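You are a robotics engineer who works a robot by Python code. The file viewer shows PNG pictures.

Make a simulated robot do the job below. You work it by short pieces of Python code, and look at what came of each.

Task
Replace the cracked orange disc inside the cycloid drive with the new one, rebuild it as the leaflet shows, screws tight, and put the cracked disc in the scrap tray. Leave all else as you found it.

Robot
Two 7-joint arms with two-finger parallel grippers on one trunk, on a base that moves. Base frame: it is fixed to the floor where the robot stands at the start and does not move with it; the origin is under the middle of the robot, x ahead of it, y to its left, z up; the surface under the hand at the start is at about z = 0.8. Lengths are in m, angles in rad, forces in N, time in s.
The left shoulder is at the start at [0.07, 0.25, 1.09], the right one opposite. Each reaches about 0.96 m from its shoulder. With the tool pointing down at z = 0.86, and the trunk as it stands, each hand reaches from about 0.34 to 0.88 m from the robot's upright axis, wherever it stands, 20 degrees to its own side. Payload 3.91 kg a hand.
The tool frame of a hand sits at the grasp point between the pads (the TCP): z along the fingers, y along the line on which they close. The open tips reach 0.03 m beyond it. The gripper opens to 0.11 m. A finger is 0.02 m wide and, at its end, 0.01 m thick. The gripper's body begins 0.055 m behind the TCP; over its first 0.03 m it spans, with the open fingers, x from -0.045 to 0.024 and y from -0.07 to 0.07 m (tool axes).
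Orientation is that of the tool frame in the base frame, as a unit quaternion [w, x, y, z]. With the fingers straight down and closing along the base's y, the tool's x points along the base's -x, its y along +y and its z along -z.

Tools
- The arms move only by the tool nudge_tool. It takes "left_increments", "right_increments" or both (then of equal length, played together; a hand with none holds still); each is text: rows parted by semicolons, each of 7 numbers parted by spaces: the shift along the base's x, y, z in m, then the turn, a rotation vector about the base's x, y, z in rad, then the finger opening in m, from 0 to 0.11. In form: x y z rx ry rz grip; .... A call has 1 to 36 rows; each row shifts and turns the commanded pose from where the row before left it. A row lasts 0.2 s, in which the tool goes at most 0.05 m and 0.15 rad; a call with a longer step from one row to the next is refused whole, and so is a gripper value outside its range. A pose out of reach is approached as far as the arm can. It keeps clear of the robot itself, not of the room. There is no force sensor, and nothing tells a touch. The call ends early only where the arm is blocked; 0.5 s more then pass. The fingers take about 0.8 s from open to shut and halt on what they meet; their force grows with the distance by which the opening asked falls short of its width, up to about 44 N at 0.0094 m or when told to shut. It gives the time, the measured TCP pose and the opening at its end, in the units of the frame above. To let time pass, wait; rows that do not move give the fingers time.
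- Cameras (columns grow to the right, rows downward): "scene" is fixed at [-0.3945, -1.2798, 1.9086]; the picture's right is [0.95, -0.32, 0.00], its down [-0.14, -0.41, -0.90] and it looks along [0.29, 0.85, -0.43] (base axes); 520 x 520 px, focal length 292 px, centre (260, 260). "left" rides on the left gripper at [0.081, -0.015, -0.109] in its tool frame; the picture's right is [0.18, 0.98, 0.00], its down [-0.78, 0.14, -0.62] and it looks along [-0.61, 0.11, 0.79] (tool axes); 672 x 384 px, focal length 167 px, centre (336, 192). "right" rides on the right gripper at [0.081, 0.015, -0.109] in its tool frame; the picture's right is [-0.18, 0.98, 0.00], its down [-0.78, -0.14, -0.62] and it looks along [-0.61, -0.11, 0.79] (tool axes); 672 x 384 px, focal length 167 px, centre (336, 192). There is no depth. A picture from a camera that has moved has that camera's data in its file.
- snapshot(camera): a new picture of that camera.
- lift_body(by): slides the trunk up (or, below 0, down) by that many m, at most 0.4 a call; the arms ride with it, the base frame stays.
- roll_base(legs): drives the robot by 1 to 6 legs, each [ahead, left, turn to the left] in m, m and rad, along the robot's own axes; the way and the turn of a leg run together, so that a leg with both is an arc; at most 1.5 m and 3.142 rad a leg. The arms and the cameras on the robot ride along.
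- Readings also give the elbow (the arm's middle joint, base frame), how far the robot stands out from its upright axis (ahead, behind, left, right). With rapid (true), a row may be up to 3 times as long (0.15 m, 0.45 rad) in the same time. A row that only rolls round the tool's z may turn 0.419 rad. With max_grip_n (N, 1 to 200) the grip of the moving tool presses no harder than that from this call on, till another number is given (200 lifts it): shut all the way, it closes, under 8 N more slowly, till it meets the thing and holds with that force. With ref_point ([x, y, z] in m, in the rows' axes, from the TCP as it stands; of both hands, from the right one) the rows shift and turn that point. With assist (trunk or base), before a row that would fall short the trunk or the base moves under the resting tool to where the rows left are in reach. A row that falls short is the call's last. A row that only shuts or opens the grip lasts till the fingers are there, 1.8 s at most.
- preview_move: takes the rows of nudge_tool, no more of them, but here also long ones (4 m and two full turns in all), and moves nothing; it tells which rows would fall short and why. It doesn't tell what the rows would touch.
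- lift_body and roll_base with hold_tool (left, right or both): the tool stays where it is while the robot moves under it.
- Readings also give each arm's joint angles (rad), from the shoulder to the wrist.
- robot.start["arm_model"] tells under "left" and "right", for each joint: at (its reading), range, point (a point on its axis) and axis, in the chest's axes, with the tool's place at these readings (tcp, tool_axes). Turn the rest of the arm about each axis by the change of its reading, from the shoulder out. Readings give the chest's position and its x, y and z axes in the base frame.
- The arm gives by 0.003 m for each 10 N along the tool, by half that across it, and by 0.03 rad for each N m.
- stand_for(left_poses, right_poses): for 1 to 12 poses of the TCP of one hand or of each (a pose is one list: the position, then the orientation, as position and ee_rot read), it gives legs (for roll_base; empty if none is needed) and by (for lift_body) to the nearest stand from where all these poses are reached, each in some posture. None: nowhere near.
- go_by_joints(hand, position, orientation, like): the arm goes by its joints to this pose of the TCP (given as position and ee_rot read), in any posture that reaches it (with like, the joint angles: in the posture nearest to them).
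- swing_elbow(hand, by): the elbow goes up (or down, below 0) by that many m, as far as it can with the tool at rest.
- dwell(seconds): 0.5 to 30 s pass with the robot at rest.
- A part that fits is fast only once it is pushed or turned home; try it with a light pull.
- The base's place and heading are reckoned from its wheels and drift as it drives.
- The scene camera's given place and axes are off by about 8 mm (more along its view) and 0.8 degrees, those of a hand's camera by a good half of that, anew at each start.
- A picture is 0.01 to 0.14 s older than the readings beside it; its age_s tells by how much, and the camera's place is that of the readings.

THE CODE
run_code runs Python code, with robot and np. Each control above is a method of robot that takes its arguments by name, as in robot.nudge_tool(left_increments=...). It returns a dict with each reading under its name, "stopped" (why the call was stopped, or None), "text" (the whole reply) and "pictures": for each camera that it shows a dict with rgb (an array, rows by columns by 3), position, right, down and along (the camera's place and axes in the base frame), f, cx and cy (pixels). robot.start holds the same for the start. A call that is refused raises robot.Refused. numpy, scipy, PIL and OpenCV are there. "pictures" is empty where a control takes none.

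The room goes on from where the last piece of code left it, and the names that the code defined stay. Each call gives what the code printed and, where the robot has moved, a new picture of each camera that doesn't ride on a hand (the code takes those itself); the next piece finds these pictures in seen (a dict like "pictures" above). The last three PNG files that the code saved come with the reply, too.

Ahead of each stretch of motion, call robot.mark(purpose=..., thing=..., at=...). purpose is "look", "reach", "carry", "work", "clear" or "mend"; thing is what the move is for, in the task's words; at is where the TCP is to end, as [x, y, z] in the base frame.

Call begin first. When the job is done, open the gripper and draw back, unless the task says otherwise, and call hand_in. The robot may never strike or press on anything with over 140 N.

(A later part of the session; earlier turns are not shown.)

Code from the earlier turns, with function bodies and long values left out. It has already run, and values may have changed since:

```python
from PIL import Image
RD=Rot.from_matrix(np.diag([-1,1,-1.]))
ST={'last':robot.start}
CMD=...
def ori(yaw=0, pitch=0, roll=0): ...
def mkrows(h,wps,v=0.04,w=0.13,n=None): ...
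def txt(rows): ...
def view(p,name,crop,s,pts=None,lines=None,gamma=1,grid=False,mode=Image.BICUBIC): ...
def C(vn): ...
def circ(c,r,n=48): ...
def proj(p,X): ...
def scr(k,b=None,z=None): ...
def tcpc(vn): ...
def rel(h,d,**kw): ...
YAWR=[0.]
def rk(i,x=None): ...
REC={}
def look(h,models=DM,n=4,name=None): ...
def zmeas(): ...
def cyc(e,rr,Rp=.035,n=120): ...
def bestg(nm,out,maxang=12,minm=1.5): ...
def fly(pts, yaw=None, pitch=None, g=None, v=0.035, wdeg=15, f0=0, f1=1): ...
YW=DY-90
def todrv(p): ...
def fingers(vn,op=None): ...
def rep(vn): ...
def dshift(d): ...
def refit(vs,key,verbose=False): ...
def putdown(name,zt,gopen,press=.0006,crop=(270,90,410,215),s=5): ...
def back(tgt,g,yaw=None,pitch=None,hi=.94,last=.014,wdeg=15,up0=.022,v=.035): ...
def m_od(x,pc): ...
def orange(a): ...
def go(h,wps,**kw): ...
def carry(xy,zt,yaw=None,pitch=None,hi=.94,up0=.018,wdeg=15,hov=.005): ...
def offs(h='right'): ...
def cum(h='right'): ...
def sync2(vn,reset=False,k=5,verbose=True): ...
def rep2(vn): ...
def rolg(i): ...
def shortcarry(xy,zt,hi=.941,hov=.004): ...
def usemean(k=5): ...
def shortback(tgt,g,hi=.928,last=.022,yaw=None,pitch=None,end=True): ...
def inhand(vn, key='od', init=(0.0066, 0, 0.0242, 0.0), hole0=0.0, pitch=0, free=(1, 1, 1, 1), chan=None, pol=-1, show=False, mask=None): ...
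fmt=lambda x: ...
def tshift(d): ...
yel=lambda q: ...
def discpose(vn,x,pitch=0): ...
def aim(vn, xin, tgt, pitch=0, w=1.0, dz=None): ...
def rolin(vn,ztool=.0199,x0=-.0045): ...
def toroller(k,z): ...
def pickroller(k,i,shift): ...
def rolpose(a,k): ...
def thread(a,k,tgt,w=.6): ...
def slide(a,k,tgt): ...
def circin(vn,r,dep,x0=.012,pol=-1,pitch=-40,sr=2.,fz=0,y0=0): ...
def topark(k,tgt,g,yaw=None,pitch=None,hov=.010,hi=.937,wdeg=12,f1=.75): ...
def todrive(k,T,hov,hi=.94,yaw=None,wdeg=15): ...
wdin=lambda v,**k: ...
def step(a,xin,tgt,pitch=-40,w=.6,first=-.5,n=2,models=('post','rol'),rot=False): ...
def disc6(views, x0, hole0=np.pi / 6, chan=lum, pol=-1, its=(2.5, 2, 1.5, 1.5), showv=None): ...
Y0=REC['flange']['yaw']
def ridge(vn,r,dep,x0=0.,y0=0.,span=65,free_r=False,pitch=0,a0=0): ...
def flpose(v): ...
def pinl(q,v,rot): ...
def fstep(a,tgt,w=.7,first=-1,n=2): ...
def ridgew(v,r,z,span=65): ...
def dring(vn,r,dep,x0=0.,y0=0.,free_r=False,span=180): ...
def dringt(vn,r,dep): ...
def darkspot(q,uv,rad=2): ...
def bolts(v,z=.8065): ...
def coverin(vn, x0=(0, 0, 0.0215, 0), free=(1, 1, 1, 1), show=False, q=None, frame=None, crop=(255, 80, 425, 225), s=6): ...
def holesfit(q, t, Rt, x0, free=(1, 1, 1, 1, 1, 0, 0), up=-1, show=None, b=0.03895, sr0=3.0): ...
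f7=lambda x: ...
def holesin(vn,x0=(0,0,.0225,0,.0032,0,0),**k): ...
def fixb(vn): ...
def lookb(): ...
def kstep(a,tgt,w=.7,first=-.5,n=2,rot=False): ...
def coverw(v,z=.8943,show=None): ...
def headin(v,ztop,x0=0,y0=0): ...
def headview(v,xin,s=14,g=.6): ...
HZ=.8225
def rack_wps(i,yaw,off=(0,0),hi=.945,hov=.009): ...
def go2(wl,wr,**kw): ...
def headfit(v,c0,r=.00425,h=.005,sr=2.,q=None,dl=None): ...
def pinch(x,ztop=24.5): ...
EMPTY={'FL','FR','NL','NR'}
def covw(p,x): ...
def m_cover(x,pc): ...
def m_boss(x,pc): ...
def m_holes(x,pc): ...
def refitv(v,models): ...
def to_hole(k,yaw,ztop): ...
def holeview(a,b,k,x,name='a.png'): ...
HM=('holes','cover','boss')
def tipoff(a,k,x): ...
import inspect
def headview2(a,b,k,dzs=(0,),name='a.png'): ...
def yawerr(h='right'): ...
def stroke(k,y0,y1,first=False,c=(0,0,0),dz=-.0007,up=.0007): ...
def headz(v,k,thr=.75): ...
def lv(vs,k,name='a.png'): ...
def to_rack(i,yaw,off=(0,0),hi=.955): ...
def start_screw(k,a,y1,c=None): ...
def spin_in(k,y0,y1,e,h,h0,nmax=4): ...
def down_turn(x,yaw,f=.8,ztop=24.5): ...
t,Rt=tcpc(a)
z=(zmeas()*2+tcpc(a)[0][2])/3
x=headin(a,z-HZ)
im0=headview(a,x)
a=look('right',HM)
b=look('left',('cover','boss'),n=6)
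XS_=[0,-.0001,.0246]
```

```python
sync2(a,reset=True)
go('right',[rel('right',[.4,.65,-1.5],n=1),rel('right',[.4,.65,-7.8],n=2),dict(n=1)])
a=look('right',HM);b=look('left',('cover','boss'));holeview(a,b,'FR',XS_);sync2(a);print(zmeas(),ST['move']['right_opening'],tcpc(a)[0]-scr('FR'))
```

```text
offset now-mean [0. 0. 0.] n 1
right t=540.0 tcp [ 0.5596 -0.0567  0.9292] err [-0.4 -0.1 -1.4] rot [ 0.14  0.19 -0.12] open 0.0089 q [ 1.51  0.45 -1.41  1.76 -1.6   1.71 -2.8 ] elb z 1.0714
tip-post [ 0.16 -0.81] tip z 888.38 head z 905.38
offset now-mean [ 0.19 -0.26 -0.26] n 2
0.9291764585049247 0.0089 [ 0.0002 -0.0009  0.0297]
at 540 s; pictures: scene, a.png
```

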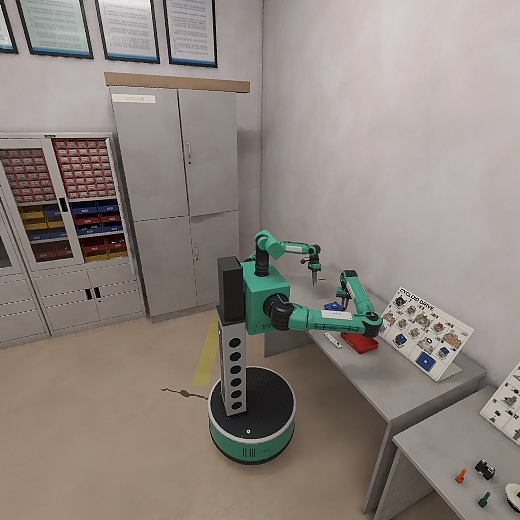

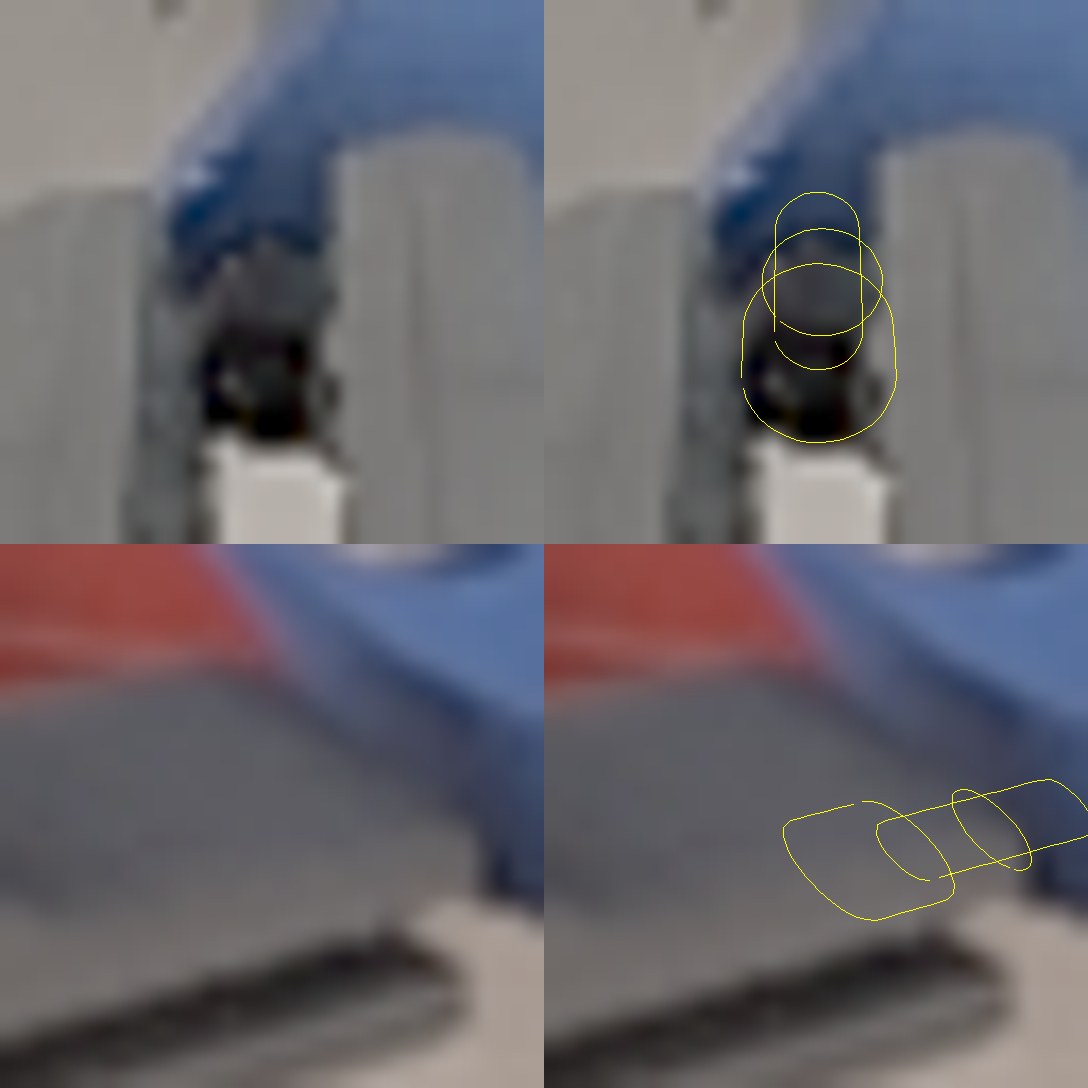

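```python
a,e=start_screw('FR',a,-255)
b=look('left',('cover','boss'),n=6);headview2(a,b,'FR',(.002,));B1=b;h=headz(b,'FR');print(h)
```

```text
t 543.8 tcp-screw [ 0.1  0.7 27.5] zm 26.8 open 0.0088 rot [-0.21 -0.27 -0.21] head 5.03 q7 2.611
2.12
at 544 s; pictures: scene, a.png
```

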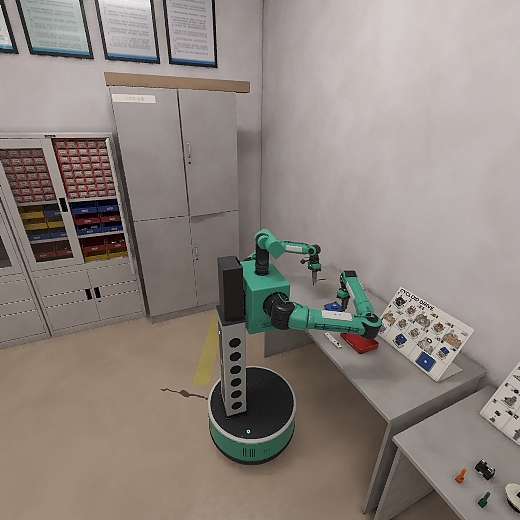

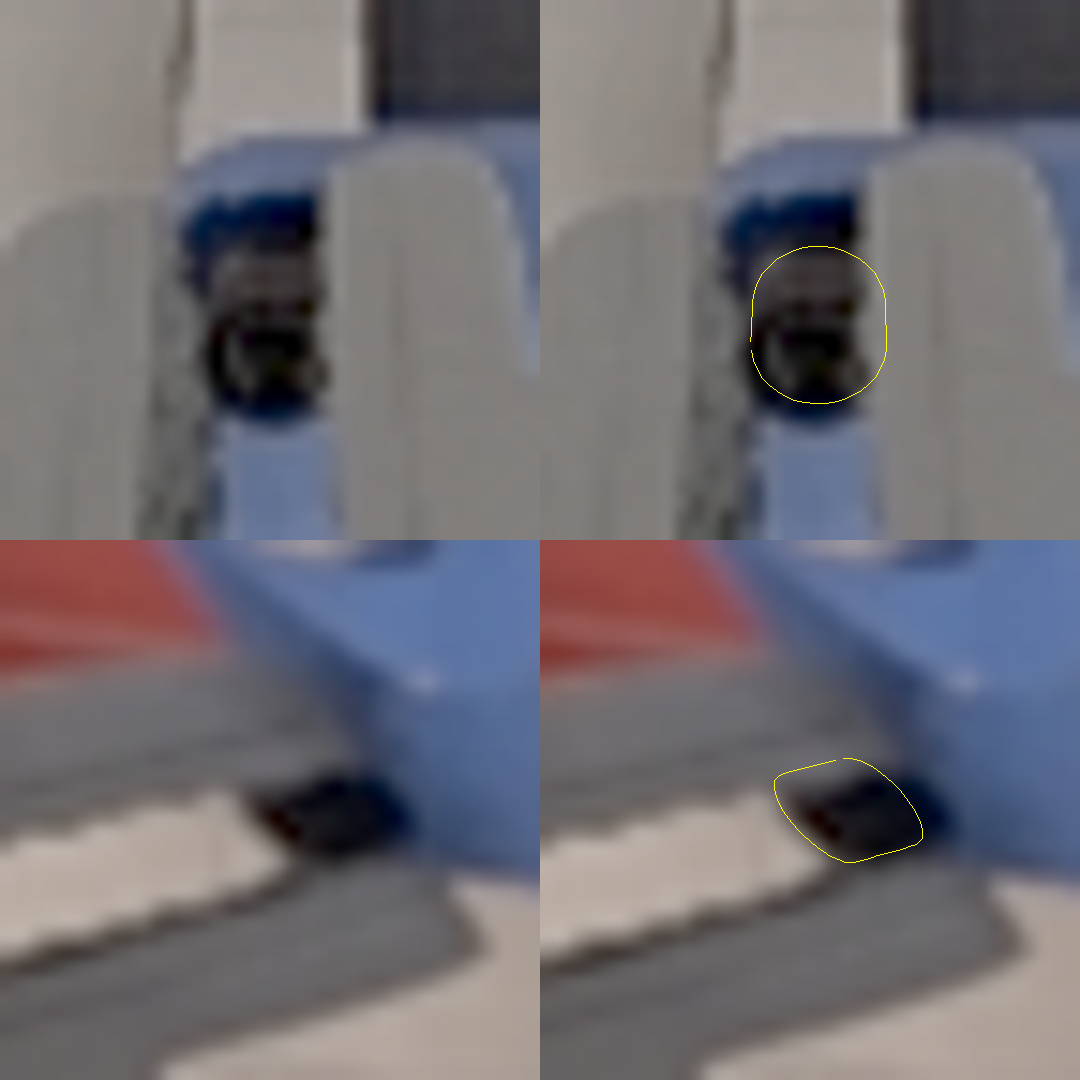

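```python
a,b,e=spin_in('FR',57,-255,e,h,-.5,3);lv([B1,b],'FR')
```

```text
t 550.9 tcp-screw [ 0.1 -0.  25.6] zm 26.0 open 0.0088 rot [-0.05 -0.25 -0.62] head 2.85 q7 2.613
   left height 1.22
t 557.8 tcp-screw [-0.1  1.  25.8] zm 26.2 open 0.0086 rot [ 0.02 -0.16 -0.62] head 2.48 q7 2.613
   left height 0.49
t 564.4 tcp-screw [-0.5  1.4 23.4] zm 24.3 open 0.0087 rot [-0.16 -0.02 -0.21] head 1.3 q7 2.606
   left height -0.38
at 564 s; pictures: scene, a.png
```

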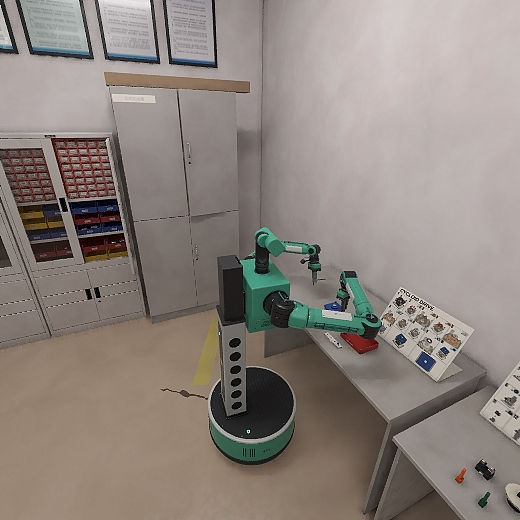

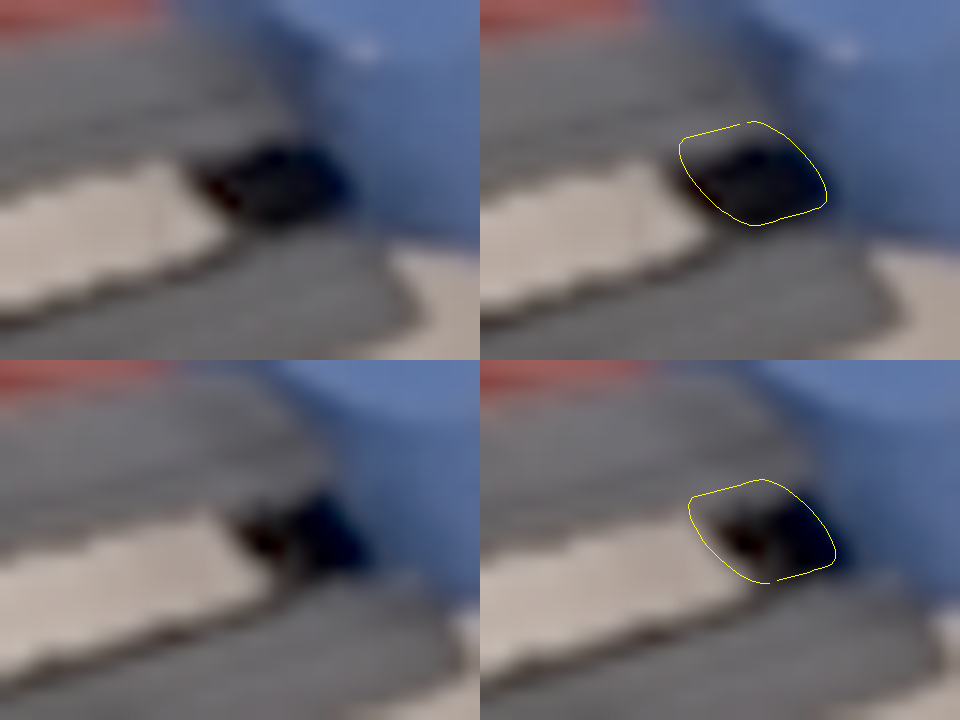

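```python
robot.mark(purpose='clear',thing='cover screw',at=list(CMD['right']['p']+[0,0,.02]))
sync2(a,k=6)
a,x=to_rack(1,20,off=(-.001,.0025),hi=.948)
b=look('left',('cover','boss'),n=6);print('heights',[headz(b,k) for k in('FL','NR','FR')]);lv(['l35',b],'FR','b.png');Image.fromarray(headview(a,x)).save('a.png')
t,Rt=tcpc(a);print('head-hole',(t+Rt.apply(x[:3]/1e3)-rk(1))*1e3)
```

```text
offset now-mean [-0.24  1.41 -1.54] n 3
right t=569.3 tcp [ 0.4197 -0.2381  0.8549] err [ 2.  -0.1 -2.3] rot [ 0.19  0.03 -0.12] open 0.0188 q [ 1.29  1.04 -1.43  2.31 -1.74  1.58 -2.23] elb z 1.0444
0.8545034190480194 [ 0.4193 -0.2375  0.8547] [ 1.39  2.01 32.01  0.48]
heights [-0.06, -0.72, -0.26]
head-hole [-1.4527  4.5259 12.681 ]
at 569 s; pictures: scene, b.png, a.png
```

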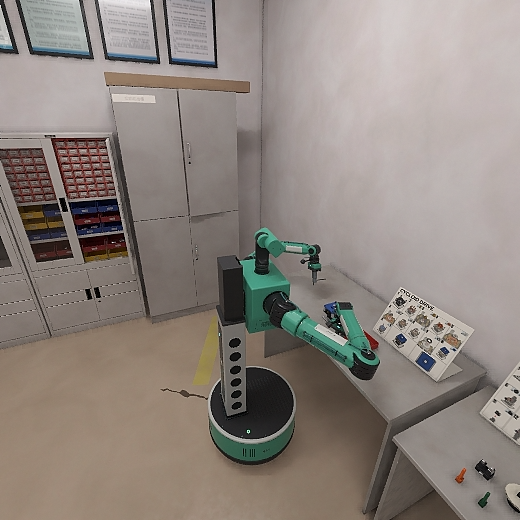

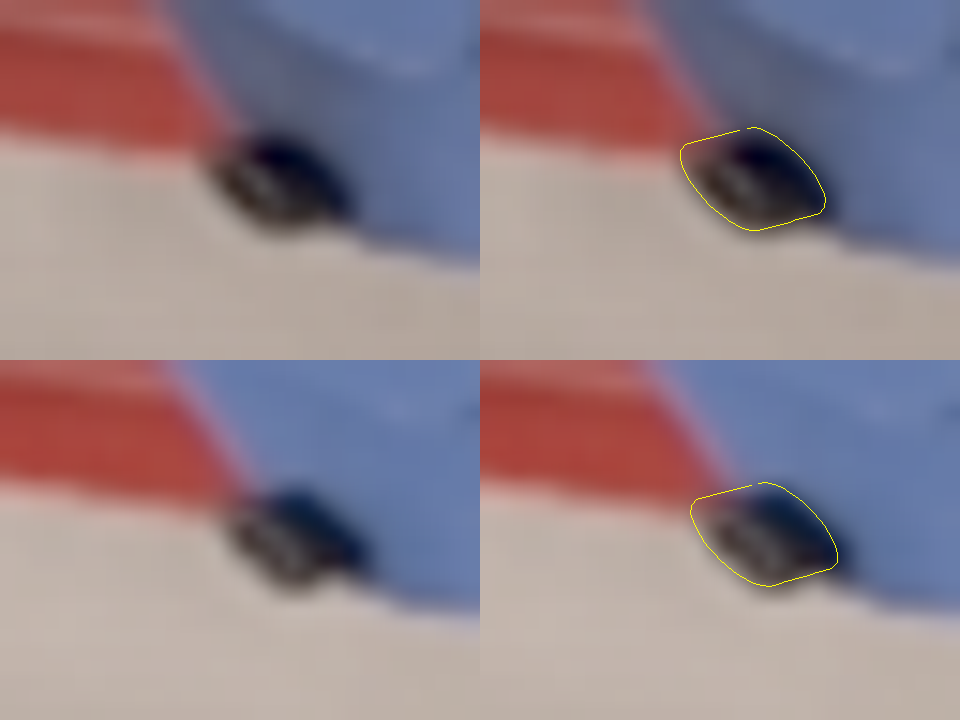

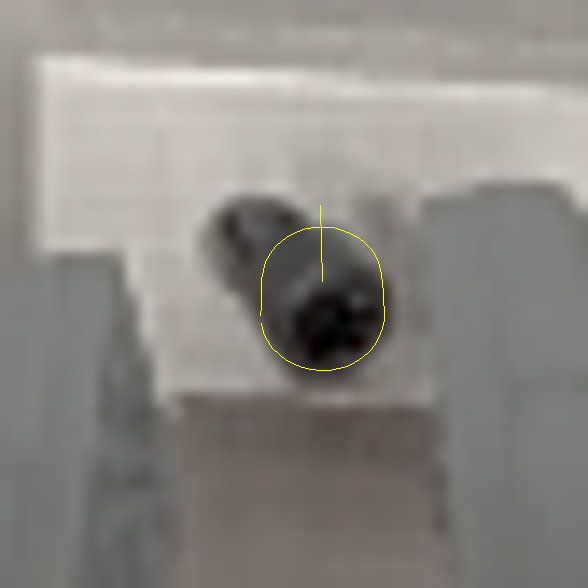

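```python
go('right',[rel('right',tshift([.9,-.6,4]),n=1),rel('right',tshift([.9,-.8,7.6]),n=1),dict(n=1)])
a=look('right',('racko',));z=(zmeas()*2+tcpc(a)[0][2])/3;x=headin(a,z-HZ,0,.003);t,Rt=tcpc(a);print(round(z,4),x,'hole in tool',Rt.inv().apply(rk(1)-t)*1e3)
q=C(a);Image.fromarray(np.hstack([headview(a,x),np.array(view(q,None,(315,142,357,184),14,gamma=.6,lines=[proj(q,circ(rk(1),.0037))]))])).save('a.png')
```

```text
right t=570.1 tcp [ 0.4196 -0.239   0.8474] err [ 2.5  0.1 -2.2] rot [ 0.26 -0.02 -0.13] open 0.0188 q [ 1.28  1.04 -1.44  2.3  -1.76  1.57 -2.24] elb z 1.0424
0.8473 [-0.05  2.92 24.8   0.47] hole in tool [ 0.5592 -2.0025 36.6656]
at 570 s; pictures: scene, a.png
```

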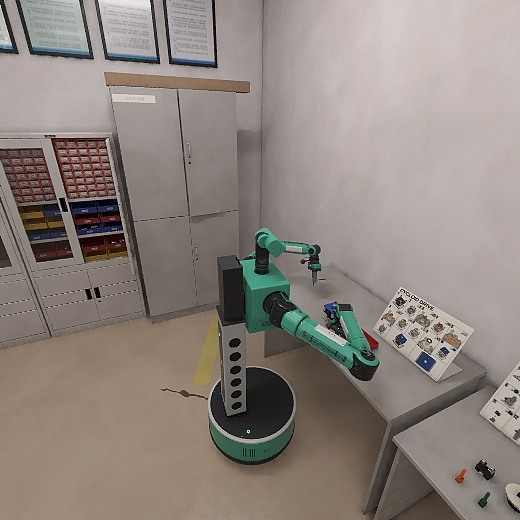

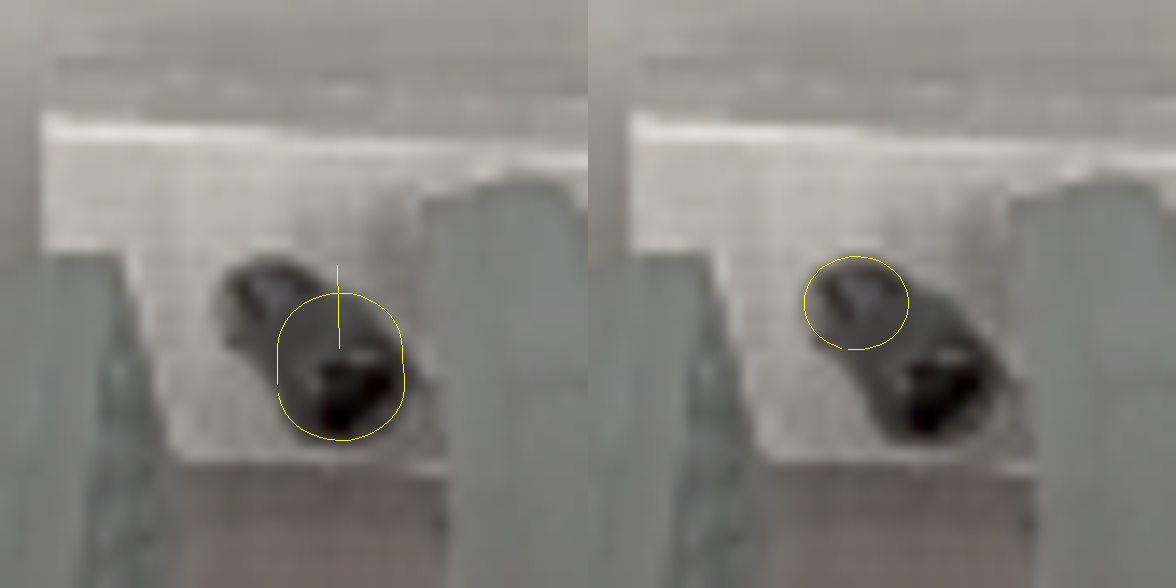

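```python
w1=rel('right',tshift([.2,-2.2,.2]),R=ori(13),g=.014,n=1);YAWR[0]=13
go('right',[w1,dict(g=.002,n=1),dict(n=3)])
a=look('right',('racko',));z=(zmeas()*2+tcpc(a)[0][2])/3;x=headin(a,z-HZ);t,Rt=tcpc(a);print(round(z,4),x,'hole in tool',Rt.inv().apply(rk(1)-t)*1e3,ST['move']['right_opening'])
q=C(a);Image.fromarray(np.hstack([headview(a,[0,0,24.6]),np.array(view(q,None,(315,142,357,184),14,gamma=.6,lines=[proj(q,circ(rk(1),.0037))]))])).save('a.png')
```

```text
right t=571.4 tcp [ 0.4194 -0.2421  0.8483] err [ 1.7 -0.9 -1.1] rot [0.24 0.19 0.29] open 0.0087 q [ 1.27  1.05 -1.43  2.3  -1.76  1.57 -2.13] elb z 1.0423
0.8483 [-2.38 -0.92 25.75 -0.47] hole in tool [-0.5347  0.7686 37.5958] 0.0087
at 571 s; pictures: scene, a.png
```

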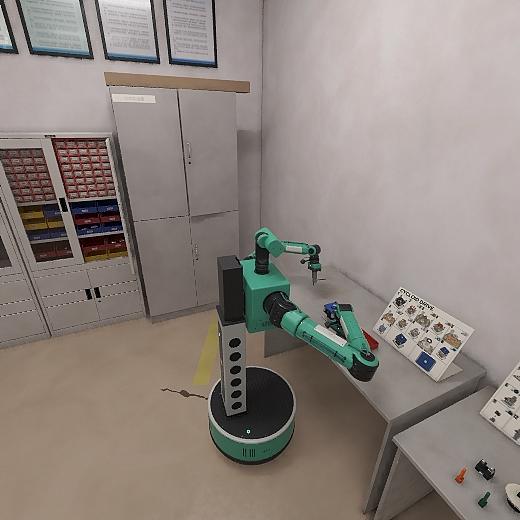

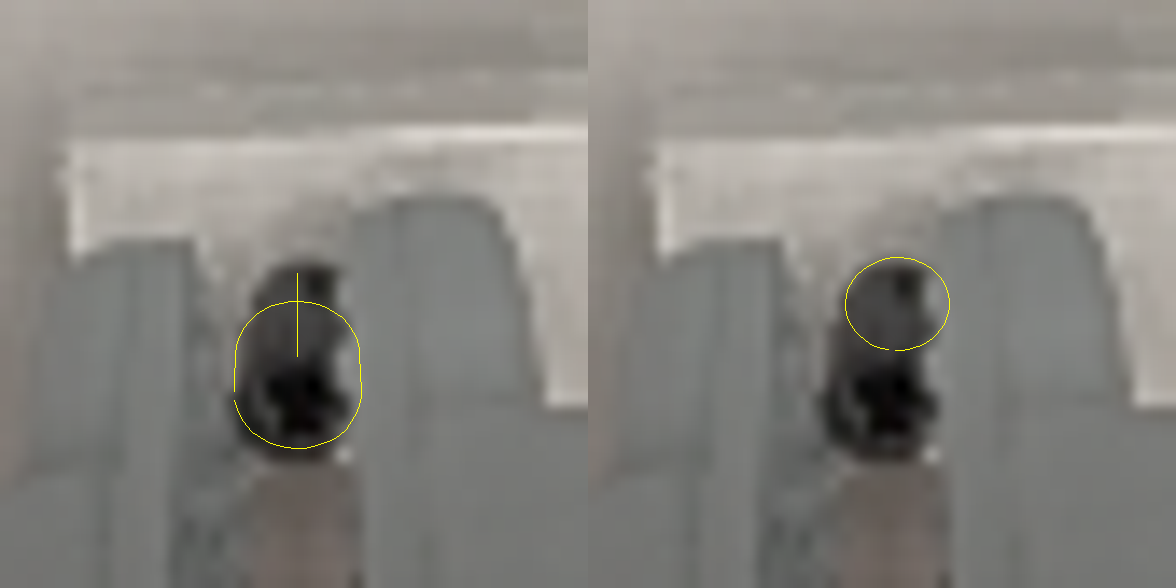

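```python
usemean(6)
to_hole('NL',68,.0256);EMPTY.discard('NL')
a=look('right',HM);b=look('left',('cover','boss'),n=6);XS_=[-.0008,-.0001,.0254];holeview(a,b,'NL',XS_);print(zmeas(),ST['move']['right_opening'],tcpc(a)[0]-scr('NL'))
```

```text
right t=574.5 tcp [0.476  0.0153 0.9377] err [ 1.2  1.9 -1.7] rot [0.16 0.07 0.08] open 0.0087 q [ 1.5   0.31 -1.39  1.9  -1.59  1.74 -2.74] elb z 1.0692
tip-post [0.42 2.37] tip z 895.67 head z 912.67
0.937669133198702 0.0087 [0.0001 0.0015 0.0378]
at 574 s; pictures: scene, a.png
```

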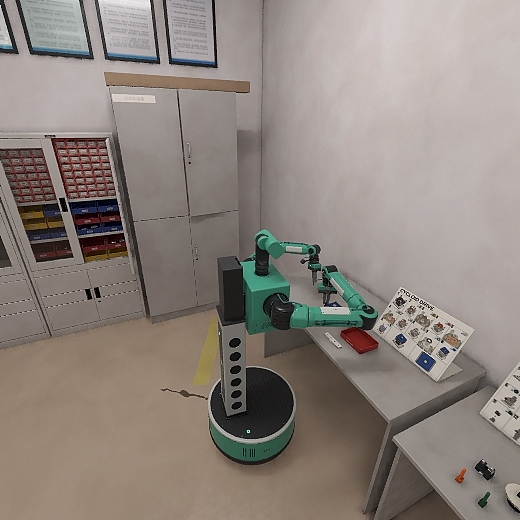

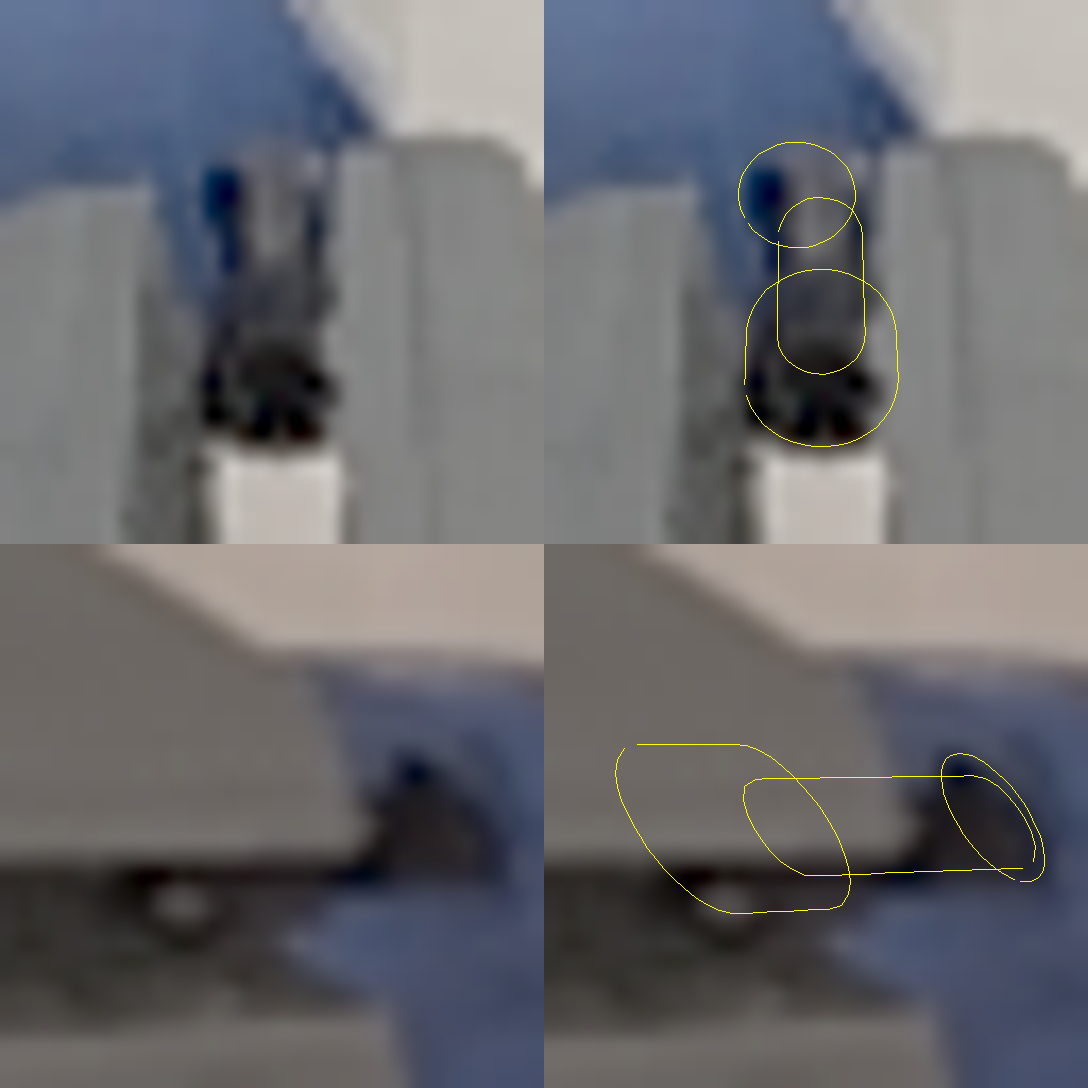

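```python
sync2(a,reset=True)
go('right',[rel('right',[.1,-1.2,-.3],n=1),rel('right',[.1,-1.2,-1.5],n=1),dict(n=1)])
a=look('right',HM,n=8);b=look('left',('cover','boss'),n=8);XS_=[-.0003,-.0001,.0254];holeview(a,b,'NL',XS_);sync2(a);print(zmeas(),ST['move']['right_opening'],tcpc(a)[0]-scr('NL'))
```

```text
offset now-mean [0. 0. 0.] n 1
right t=575.9 tcp [0.4741 0.0127 0.9365] err [-0.9 -1.1 -0.1] rot [0.11 0.05 0.05] open 0.0087 q [ 1.5   0.31 -1.39  1.91 -1.59  1.74 -2.74] elb z 1.0665
tip-post [-0.58 -0.26] tip z 895.08 head z 912.08
offset now-mean [-0.47 -0.47  0.46] n 2
0.9361482477922027 0.0087 [-0.0008 -0.0006  0.0372]
at 576 s; pictures: scene, a.png
```

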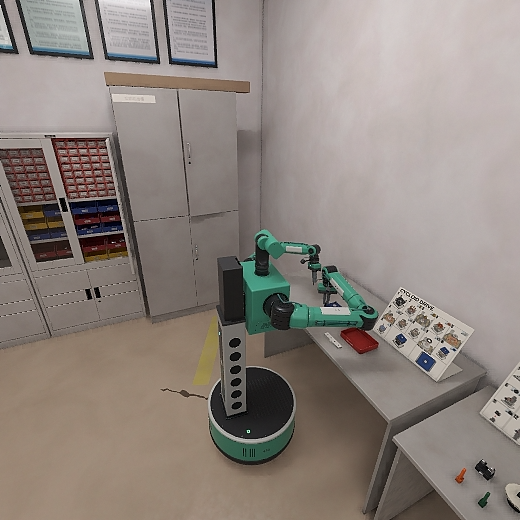

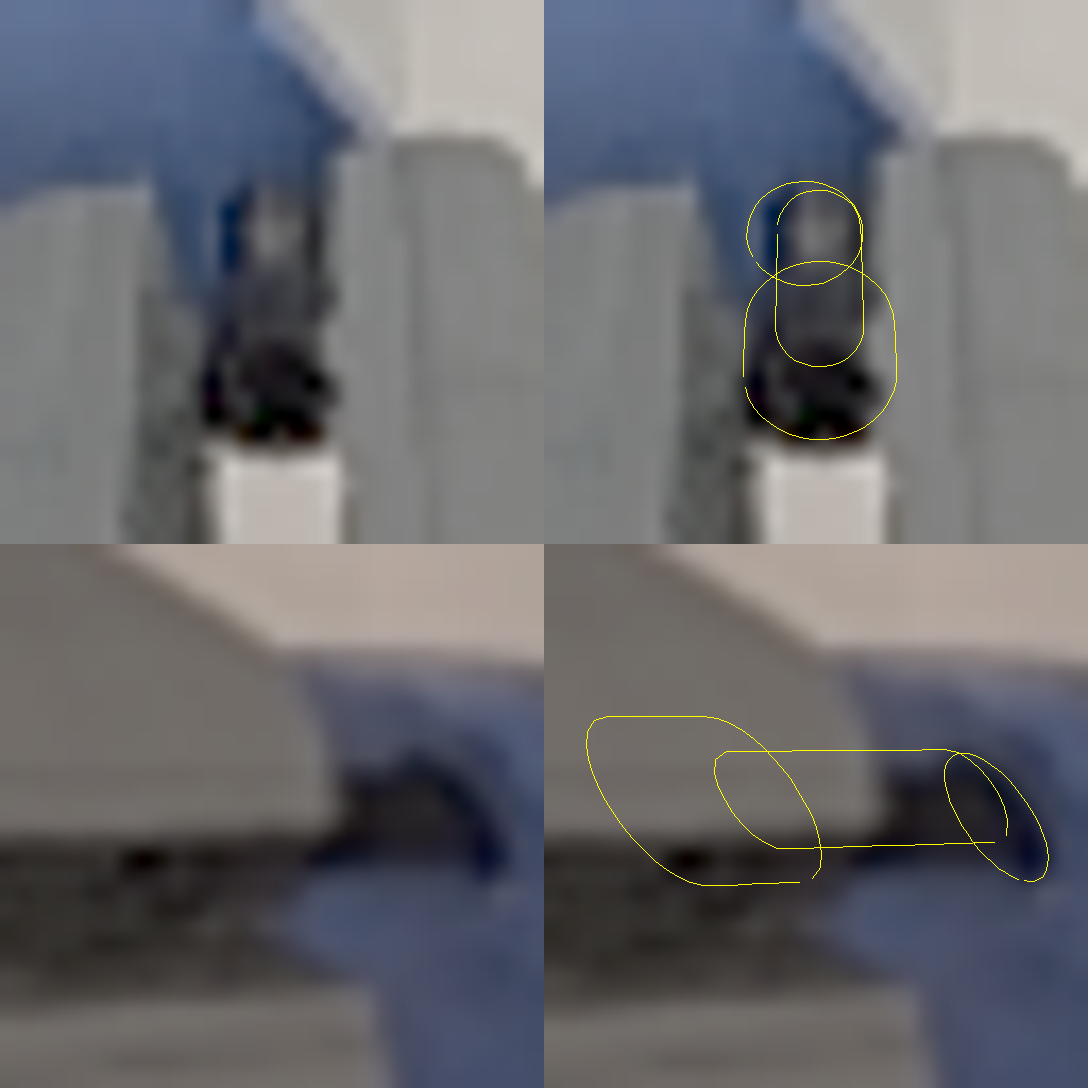

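```python
go('right',[rel('right',[.4,.3,-1.2],n=1),rel('right',[.4,.3,-6.2],n=2),dict(n=1)])
a=look('right',HM,n=6);b=look('left',('cover','boss'),n=6);holeview(a,b,'NL',XS_);sync2(a);print(zmeas(),ST['move']['right_opening'],tcpc(a)[0]-scr('NL'))
```

```text
right t=576.8 tcp [0.4759 0.0132 0.9301] err [ 1.  -0.5 -0.8] rot [ 0.04 -0.02  0.02] open 0.0087 q [ 1.49  0.31 -1.4   1.91 -1.6   1.73 -2.74] elb z 1.0638
tip-post [0.29 0.11] tip z 888.52 head z 905.52
offset now-mean [-0.03 -0.23  0.07] n 3
0.9302286514892986 0.0087 [ 0.0001 -0.0002  0.0306]
at 577 s; pictures: scene, a.png
```

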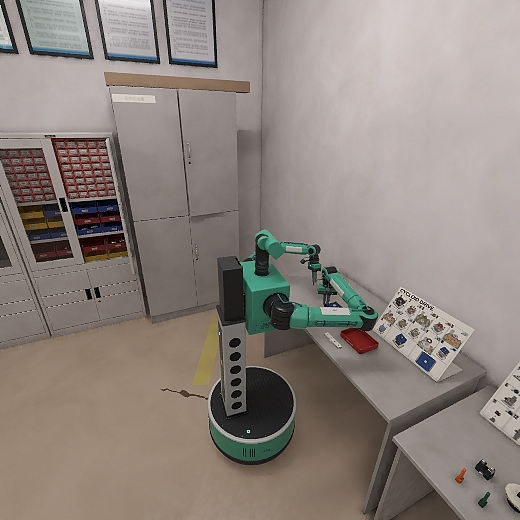

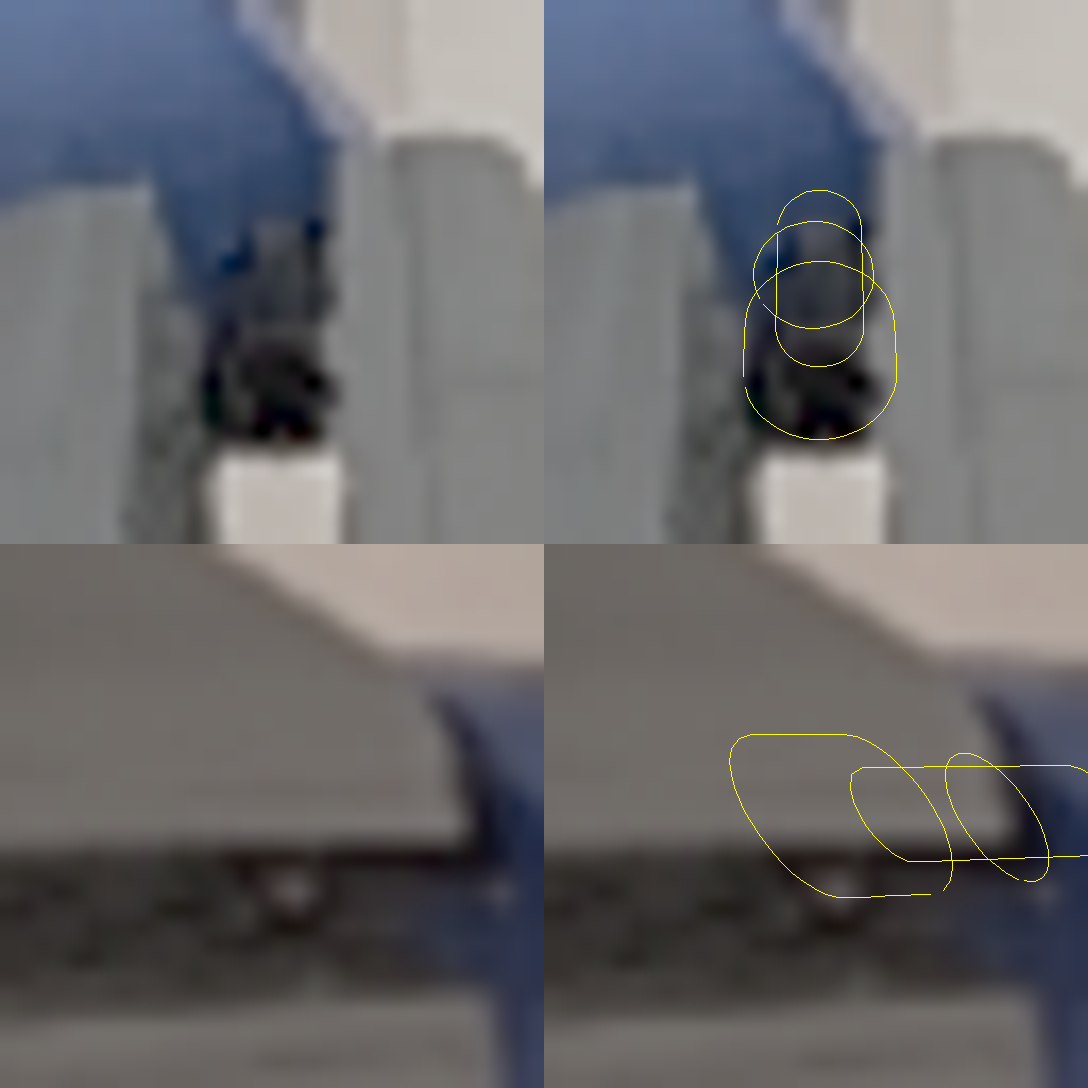

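```python
src=inspect.getsource(start_screw).replace('c=None)','c=None,z=27.6)').replace('27.6-e[2]','z-e[2]');exec(src)
a,e=start_screw('NL',a,-248,z=28.1)
b=look('left',('cover','boss'),n=6);headview2(a,b,'NL',(.002,));B1=b;h=headz(b,'NL');print(h)
```

```text
t 580.7 tcp-screw [ 0.4 -0.3 26.8] zm 26.6 open 0.0085 rot [ 0.16  0.03 -0.08] head 3.31 q7 2.768
2.81
at 581 s; pictures: scene, a.png
```

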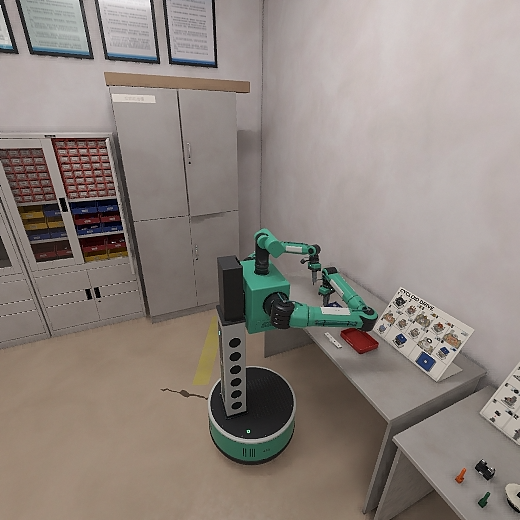

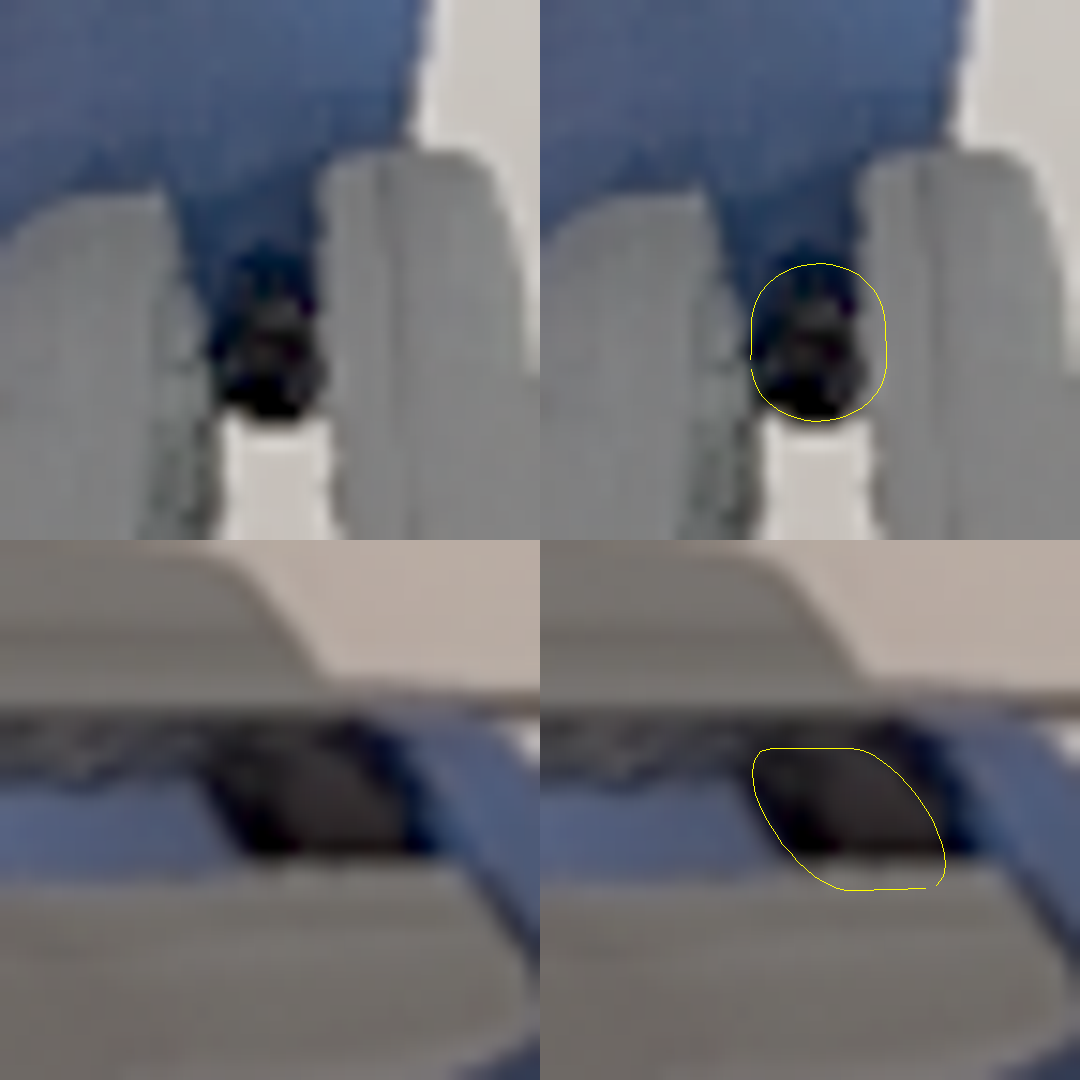

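```python
a,b,e=spin_in('NL',70,-250,e,h,-.3,3);lv([B1,b],'NL')
```

```text
t 587.7 tcp-screw [ 0.2  0.4 24.9] zm 24.9 open 0.0086 rot [ 0.16  0.03 -0.21] head 2.33 q7 2.806
   left height 1.8
t 594.8 tcp-screw [ 0.1  0.6 24.7] zm 24.9 open 0.0084 rot [-0.16 -0.03 -0.37] head 1.45 q7 2.81
   left height 1.14
t 601.9 tcp-screw [ 0.1  0.7 25.2] zm 25.2 open 0.0083 rot [ 0.25 -0.04 -0.3 ] head 0.67 q7 2.81
   left height 0.11
at 602 s; pictures: scene, a.png
```

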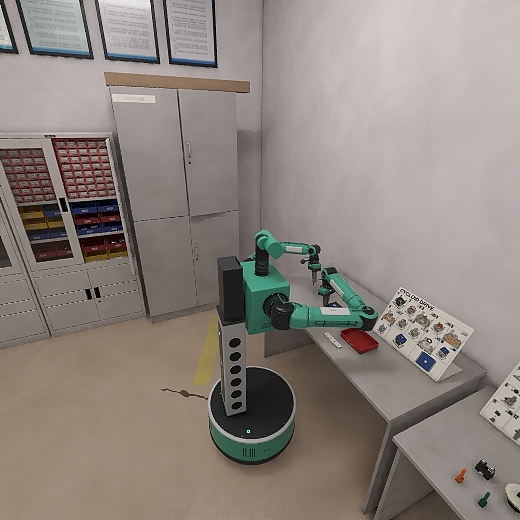

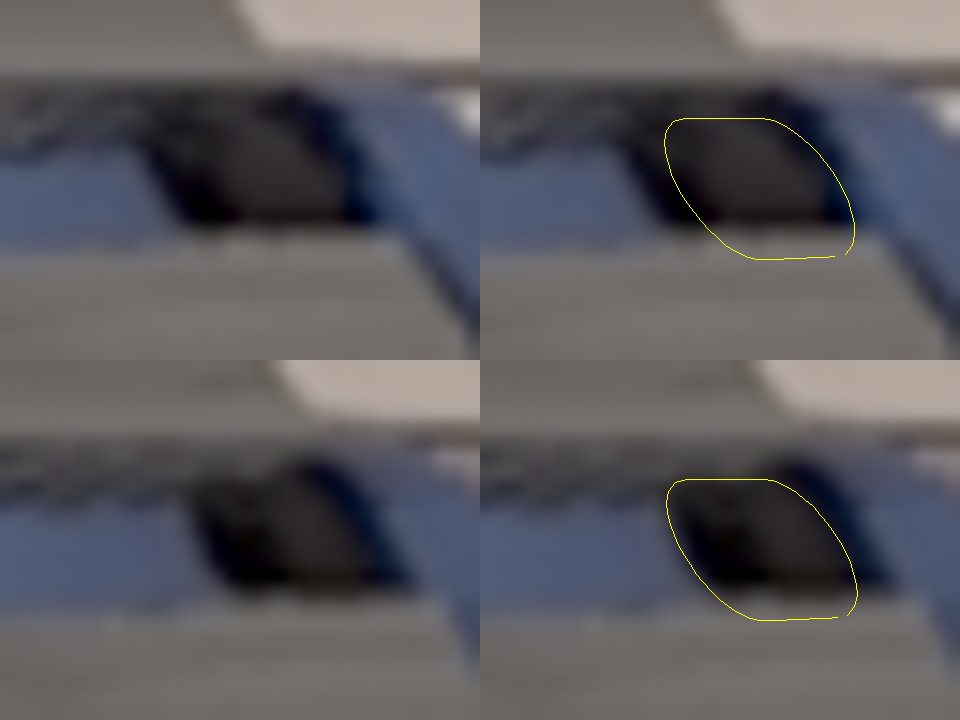

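```python
sync2(a,k=6);print(REC['old']['park'],REC['old'].keys())
tgt=np.array(REC['old']['park']['p']);p0=CMD['right']['p'].copy();y_=YAWR[0]
CMD['right']['p']=p0+[0,0,.018]
f=fly([np.r_[p0[:2]*.85+tgt[:2]*.15,.955],np.r_[p0[:2]*.25+tgt[:2]*.75,.948],np.r_[tgt[:2],.905],tgt+[0,0,.03]],yaw=YW,g=.073,v=.03,wdeg=22,f1=.8)
f[0]['g']=.018
wp=[dict(g=.018,n=1),dict(p=p0+[0,0,.018],n=1)]+f+[dict(p=tgt+[0,0,.012],n=2)]
CMD['right']['p']=p0
rows,_=mkrows('right',wp);print(len(rows),robot.preview_move(right_increments=txt(rows))['text'][:300])
for w in f: print(np.round(w['p'],3),round((w['R']*RD.inv()).as_rotvec(degrees=True)[2]))
robot.mark(purpose='reach',thing='cracked orange disc',at=list(tgt))
go('right',wp,rapid=True)
a=look('right',());x,im=inhand(a,init=(.006,0,.036,0),show=True);print(x,zmeas());Image.fromarray(im).save('a.png')
b=look('left',('cover','boss'),n=6);print('heights',[headz(b,k) for k in('FL','FR','NL','NR')]);lv(['l35',b],'NL','b.png')
```

```text
offset now-mean [ 0.23  0.61 -1.43] n 4
{'v': 'r219', 'cmd': array([0.36 , 0.035, 0.83 ]), 'yaw': np.float64(-84.23021092327087), 'pit': 0, 'open': 'r220', 'p': array([0.3601, 0.0358, 0.8316])} dict_keys(['seat', 'cmd', 'yaw', 'up', 'held', 'park'])
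14 every row is in reach
[0.459 0.017 0.954] 131
[0.441 0.02  0.953] 151
[0.423 0.024 0.951] 172
[0.405 0.027 0.95 ] -167
[0.387 0.03  0.946] -146
[0.377 0.032 0.931] -126
[0.367 0.034 0.915] -105
[0.36  0.036 0.899] -84
[0.36  0.036 0.88 ] -84
[0.36  0.036 0.862] -84
right t=605.3 tcp [0.3598 0.0354 0.8402] err [-0.4 -0.4 -3.4] rot [-0.02  0.03 -0.  ] open 0.0734 q [ 1.4   0.23 -1.59  2.14 -1.74  1.61  0.23] elb z 1.0213
[ 0.0086 -0.0004  0.0341 -0.0007  0.0001] 0.8409160109152376
heights [0.12, -0.16, -0.43, -0.56]
at 605 s; pictures: scene, a.png, b.png
```

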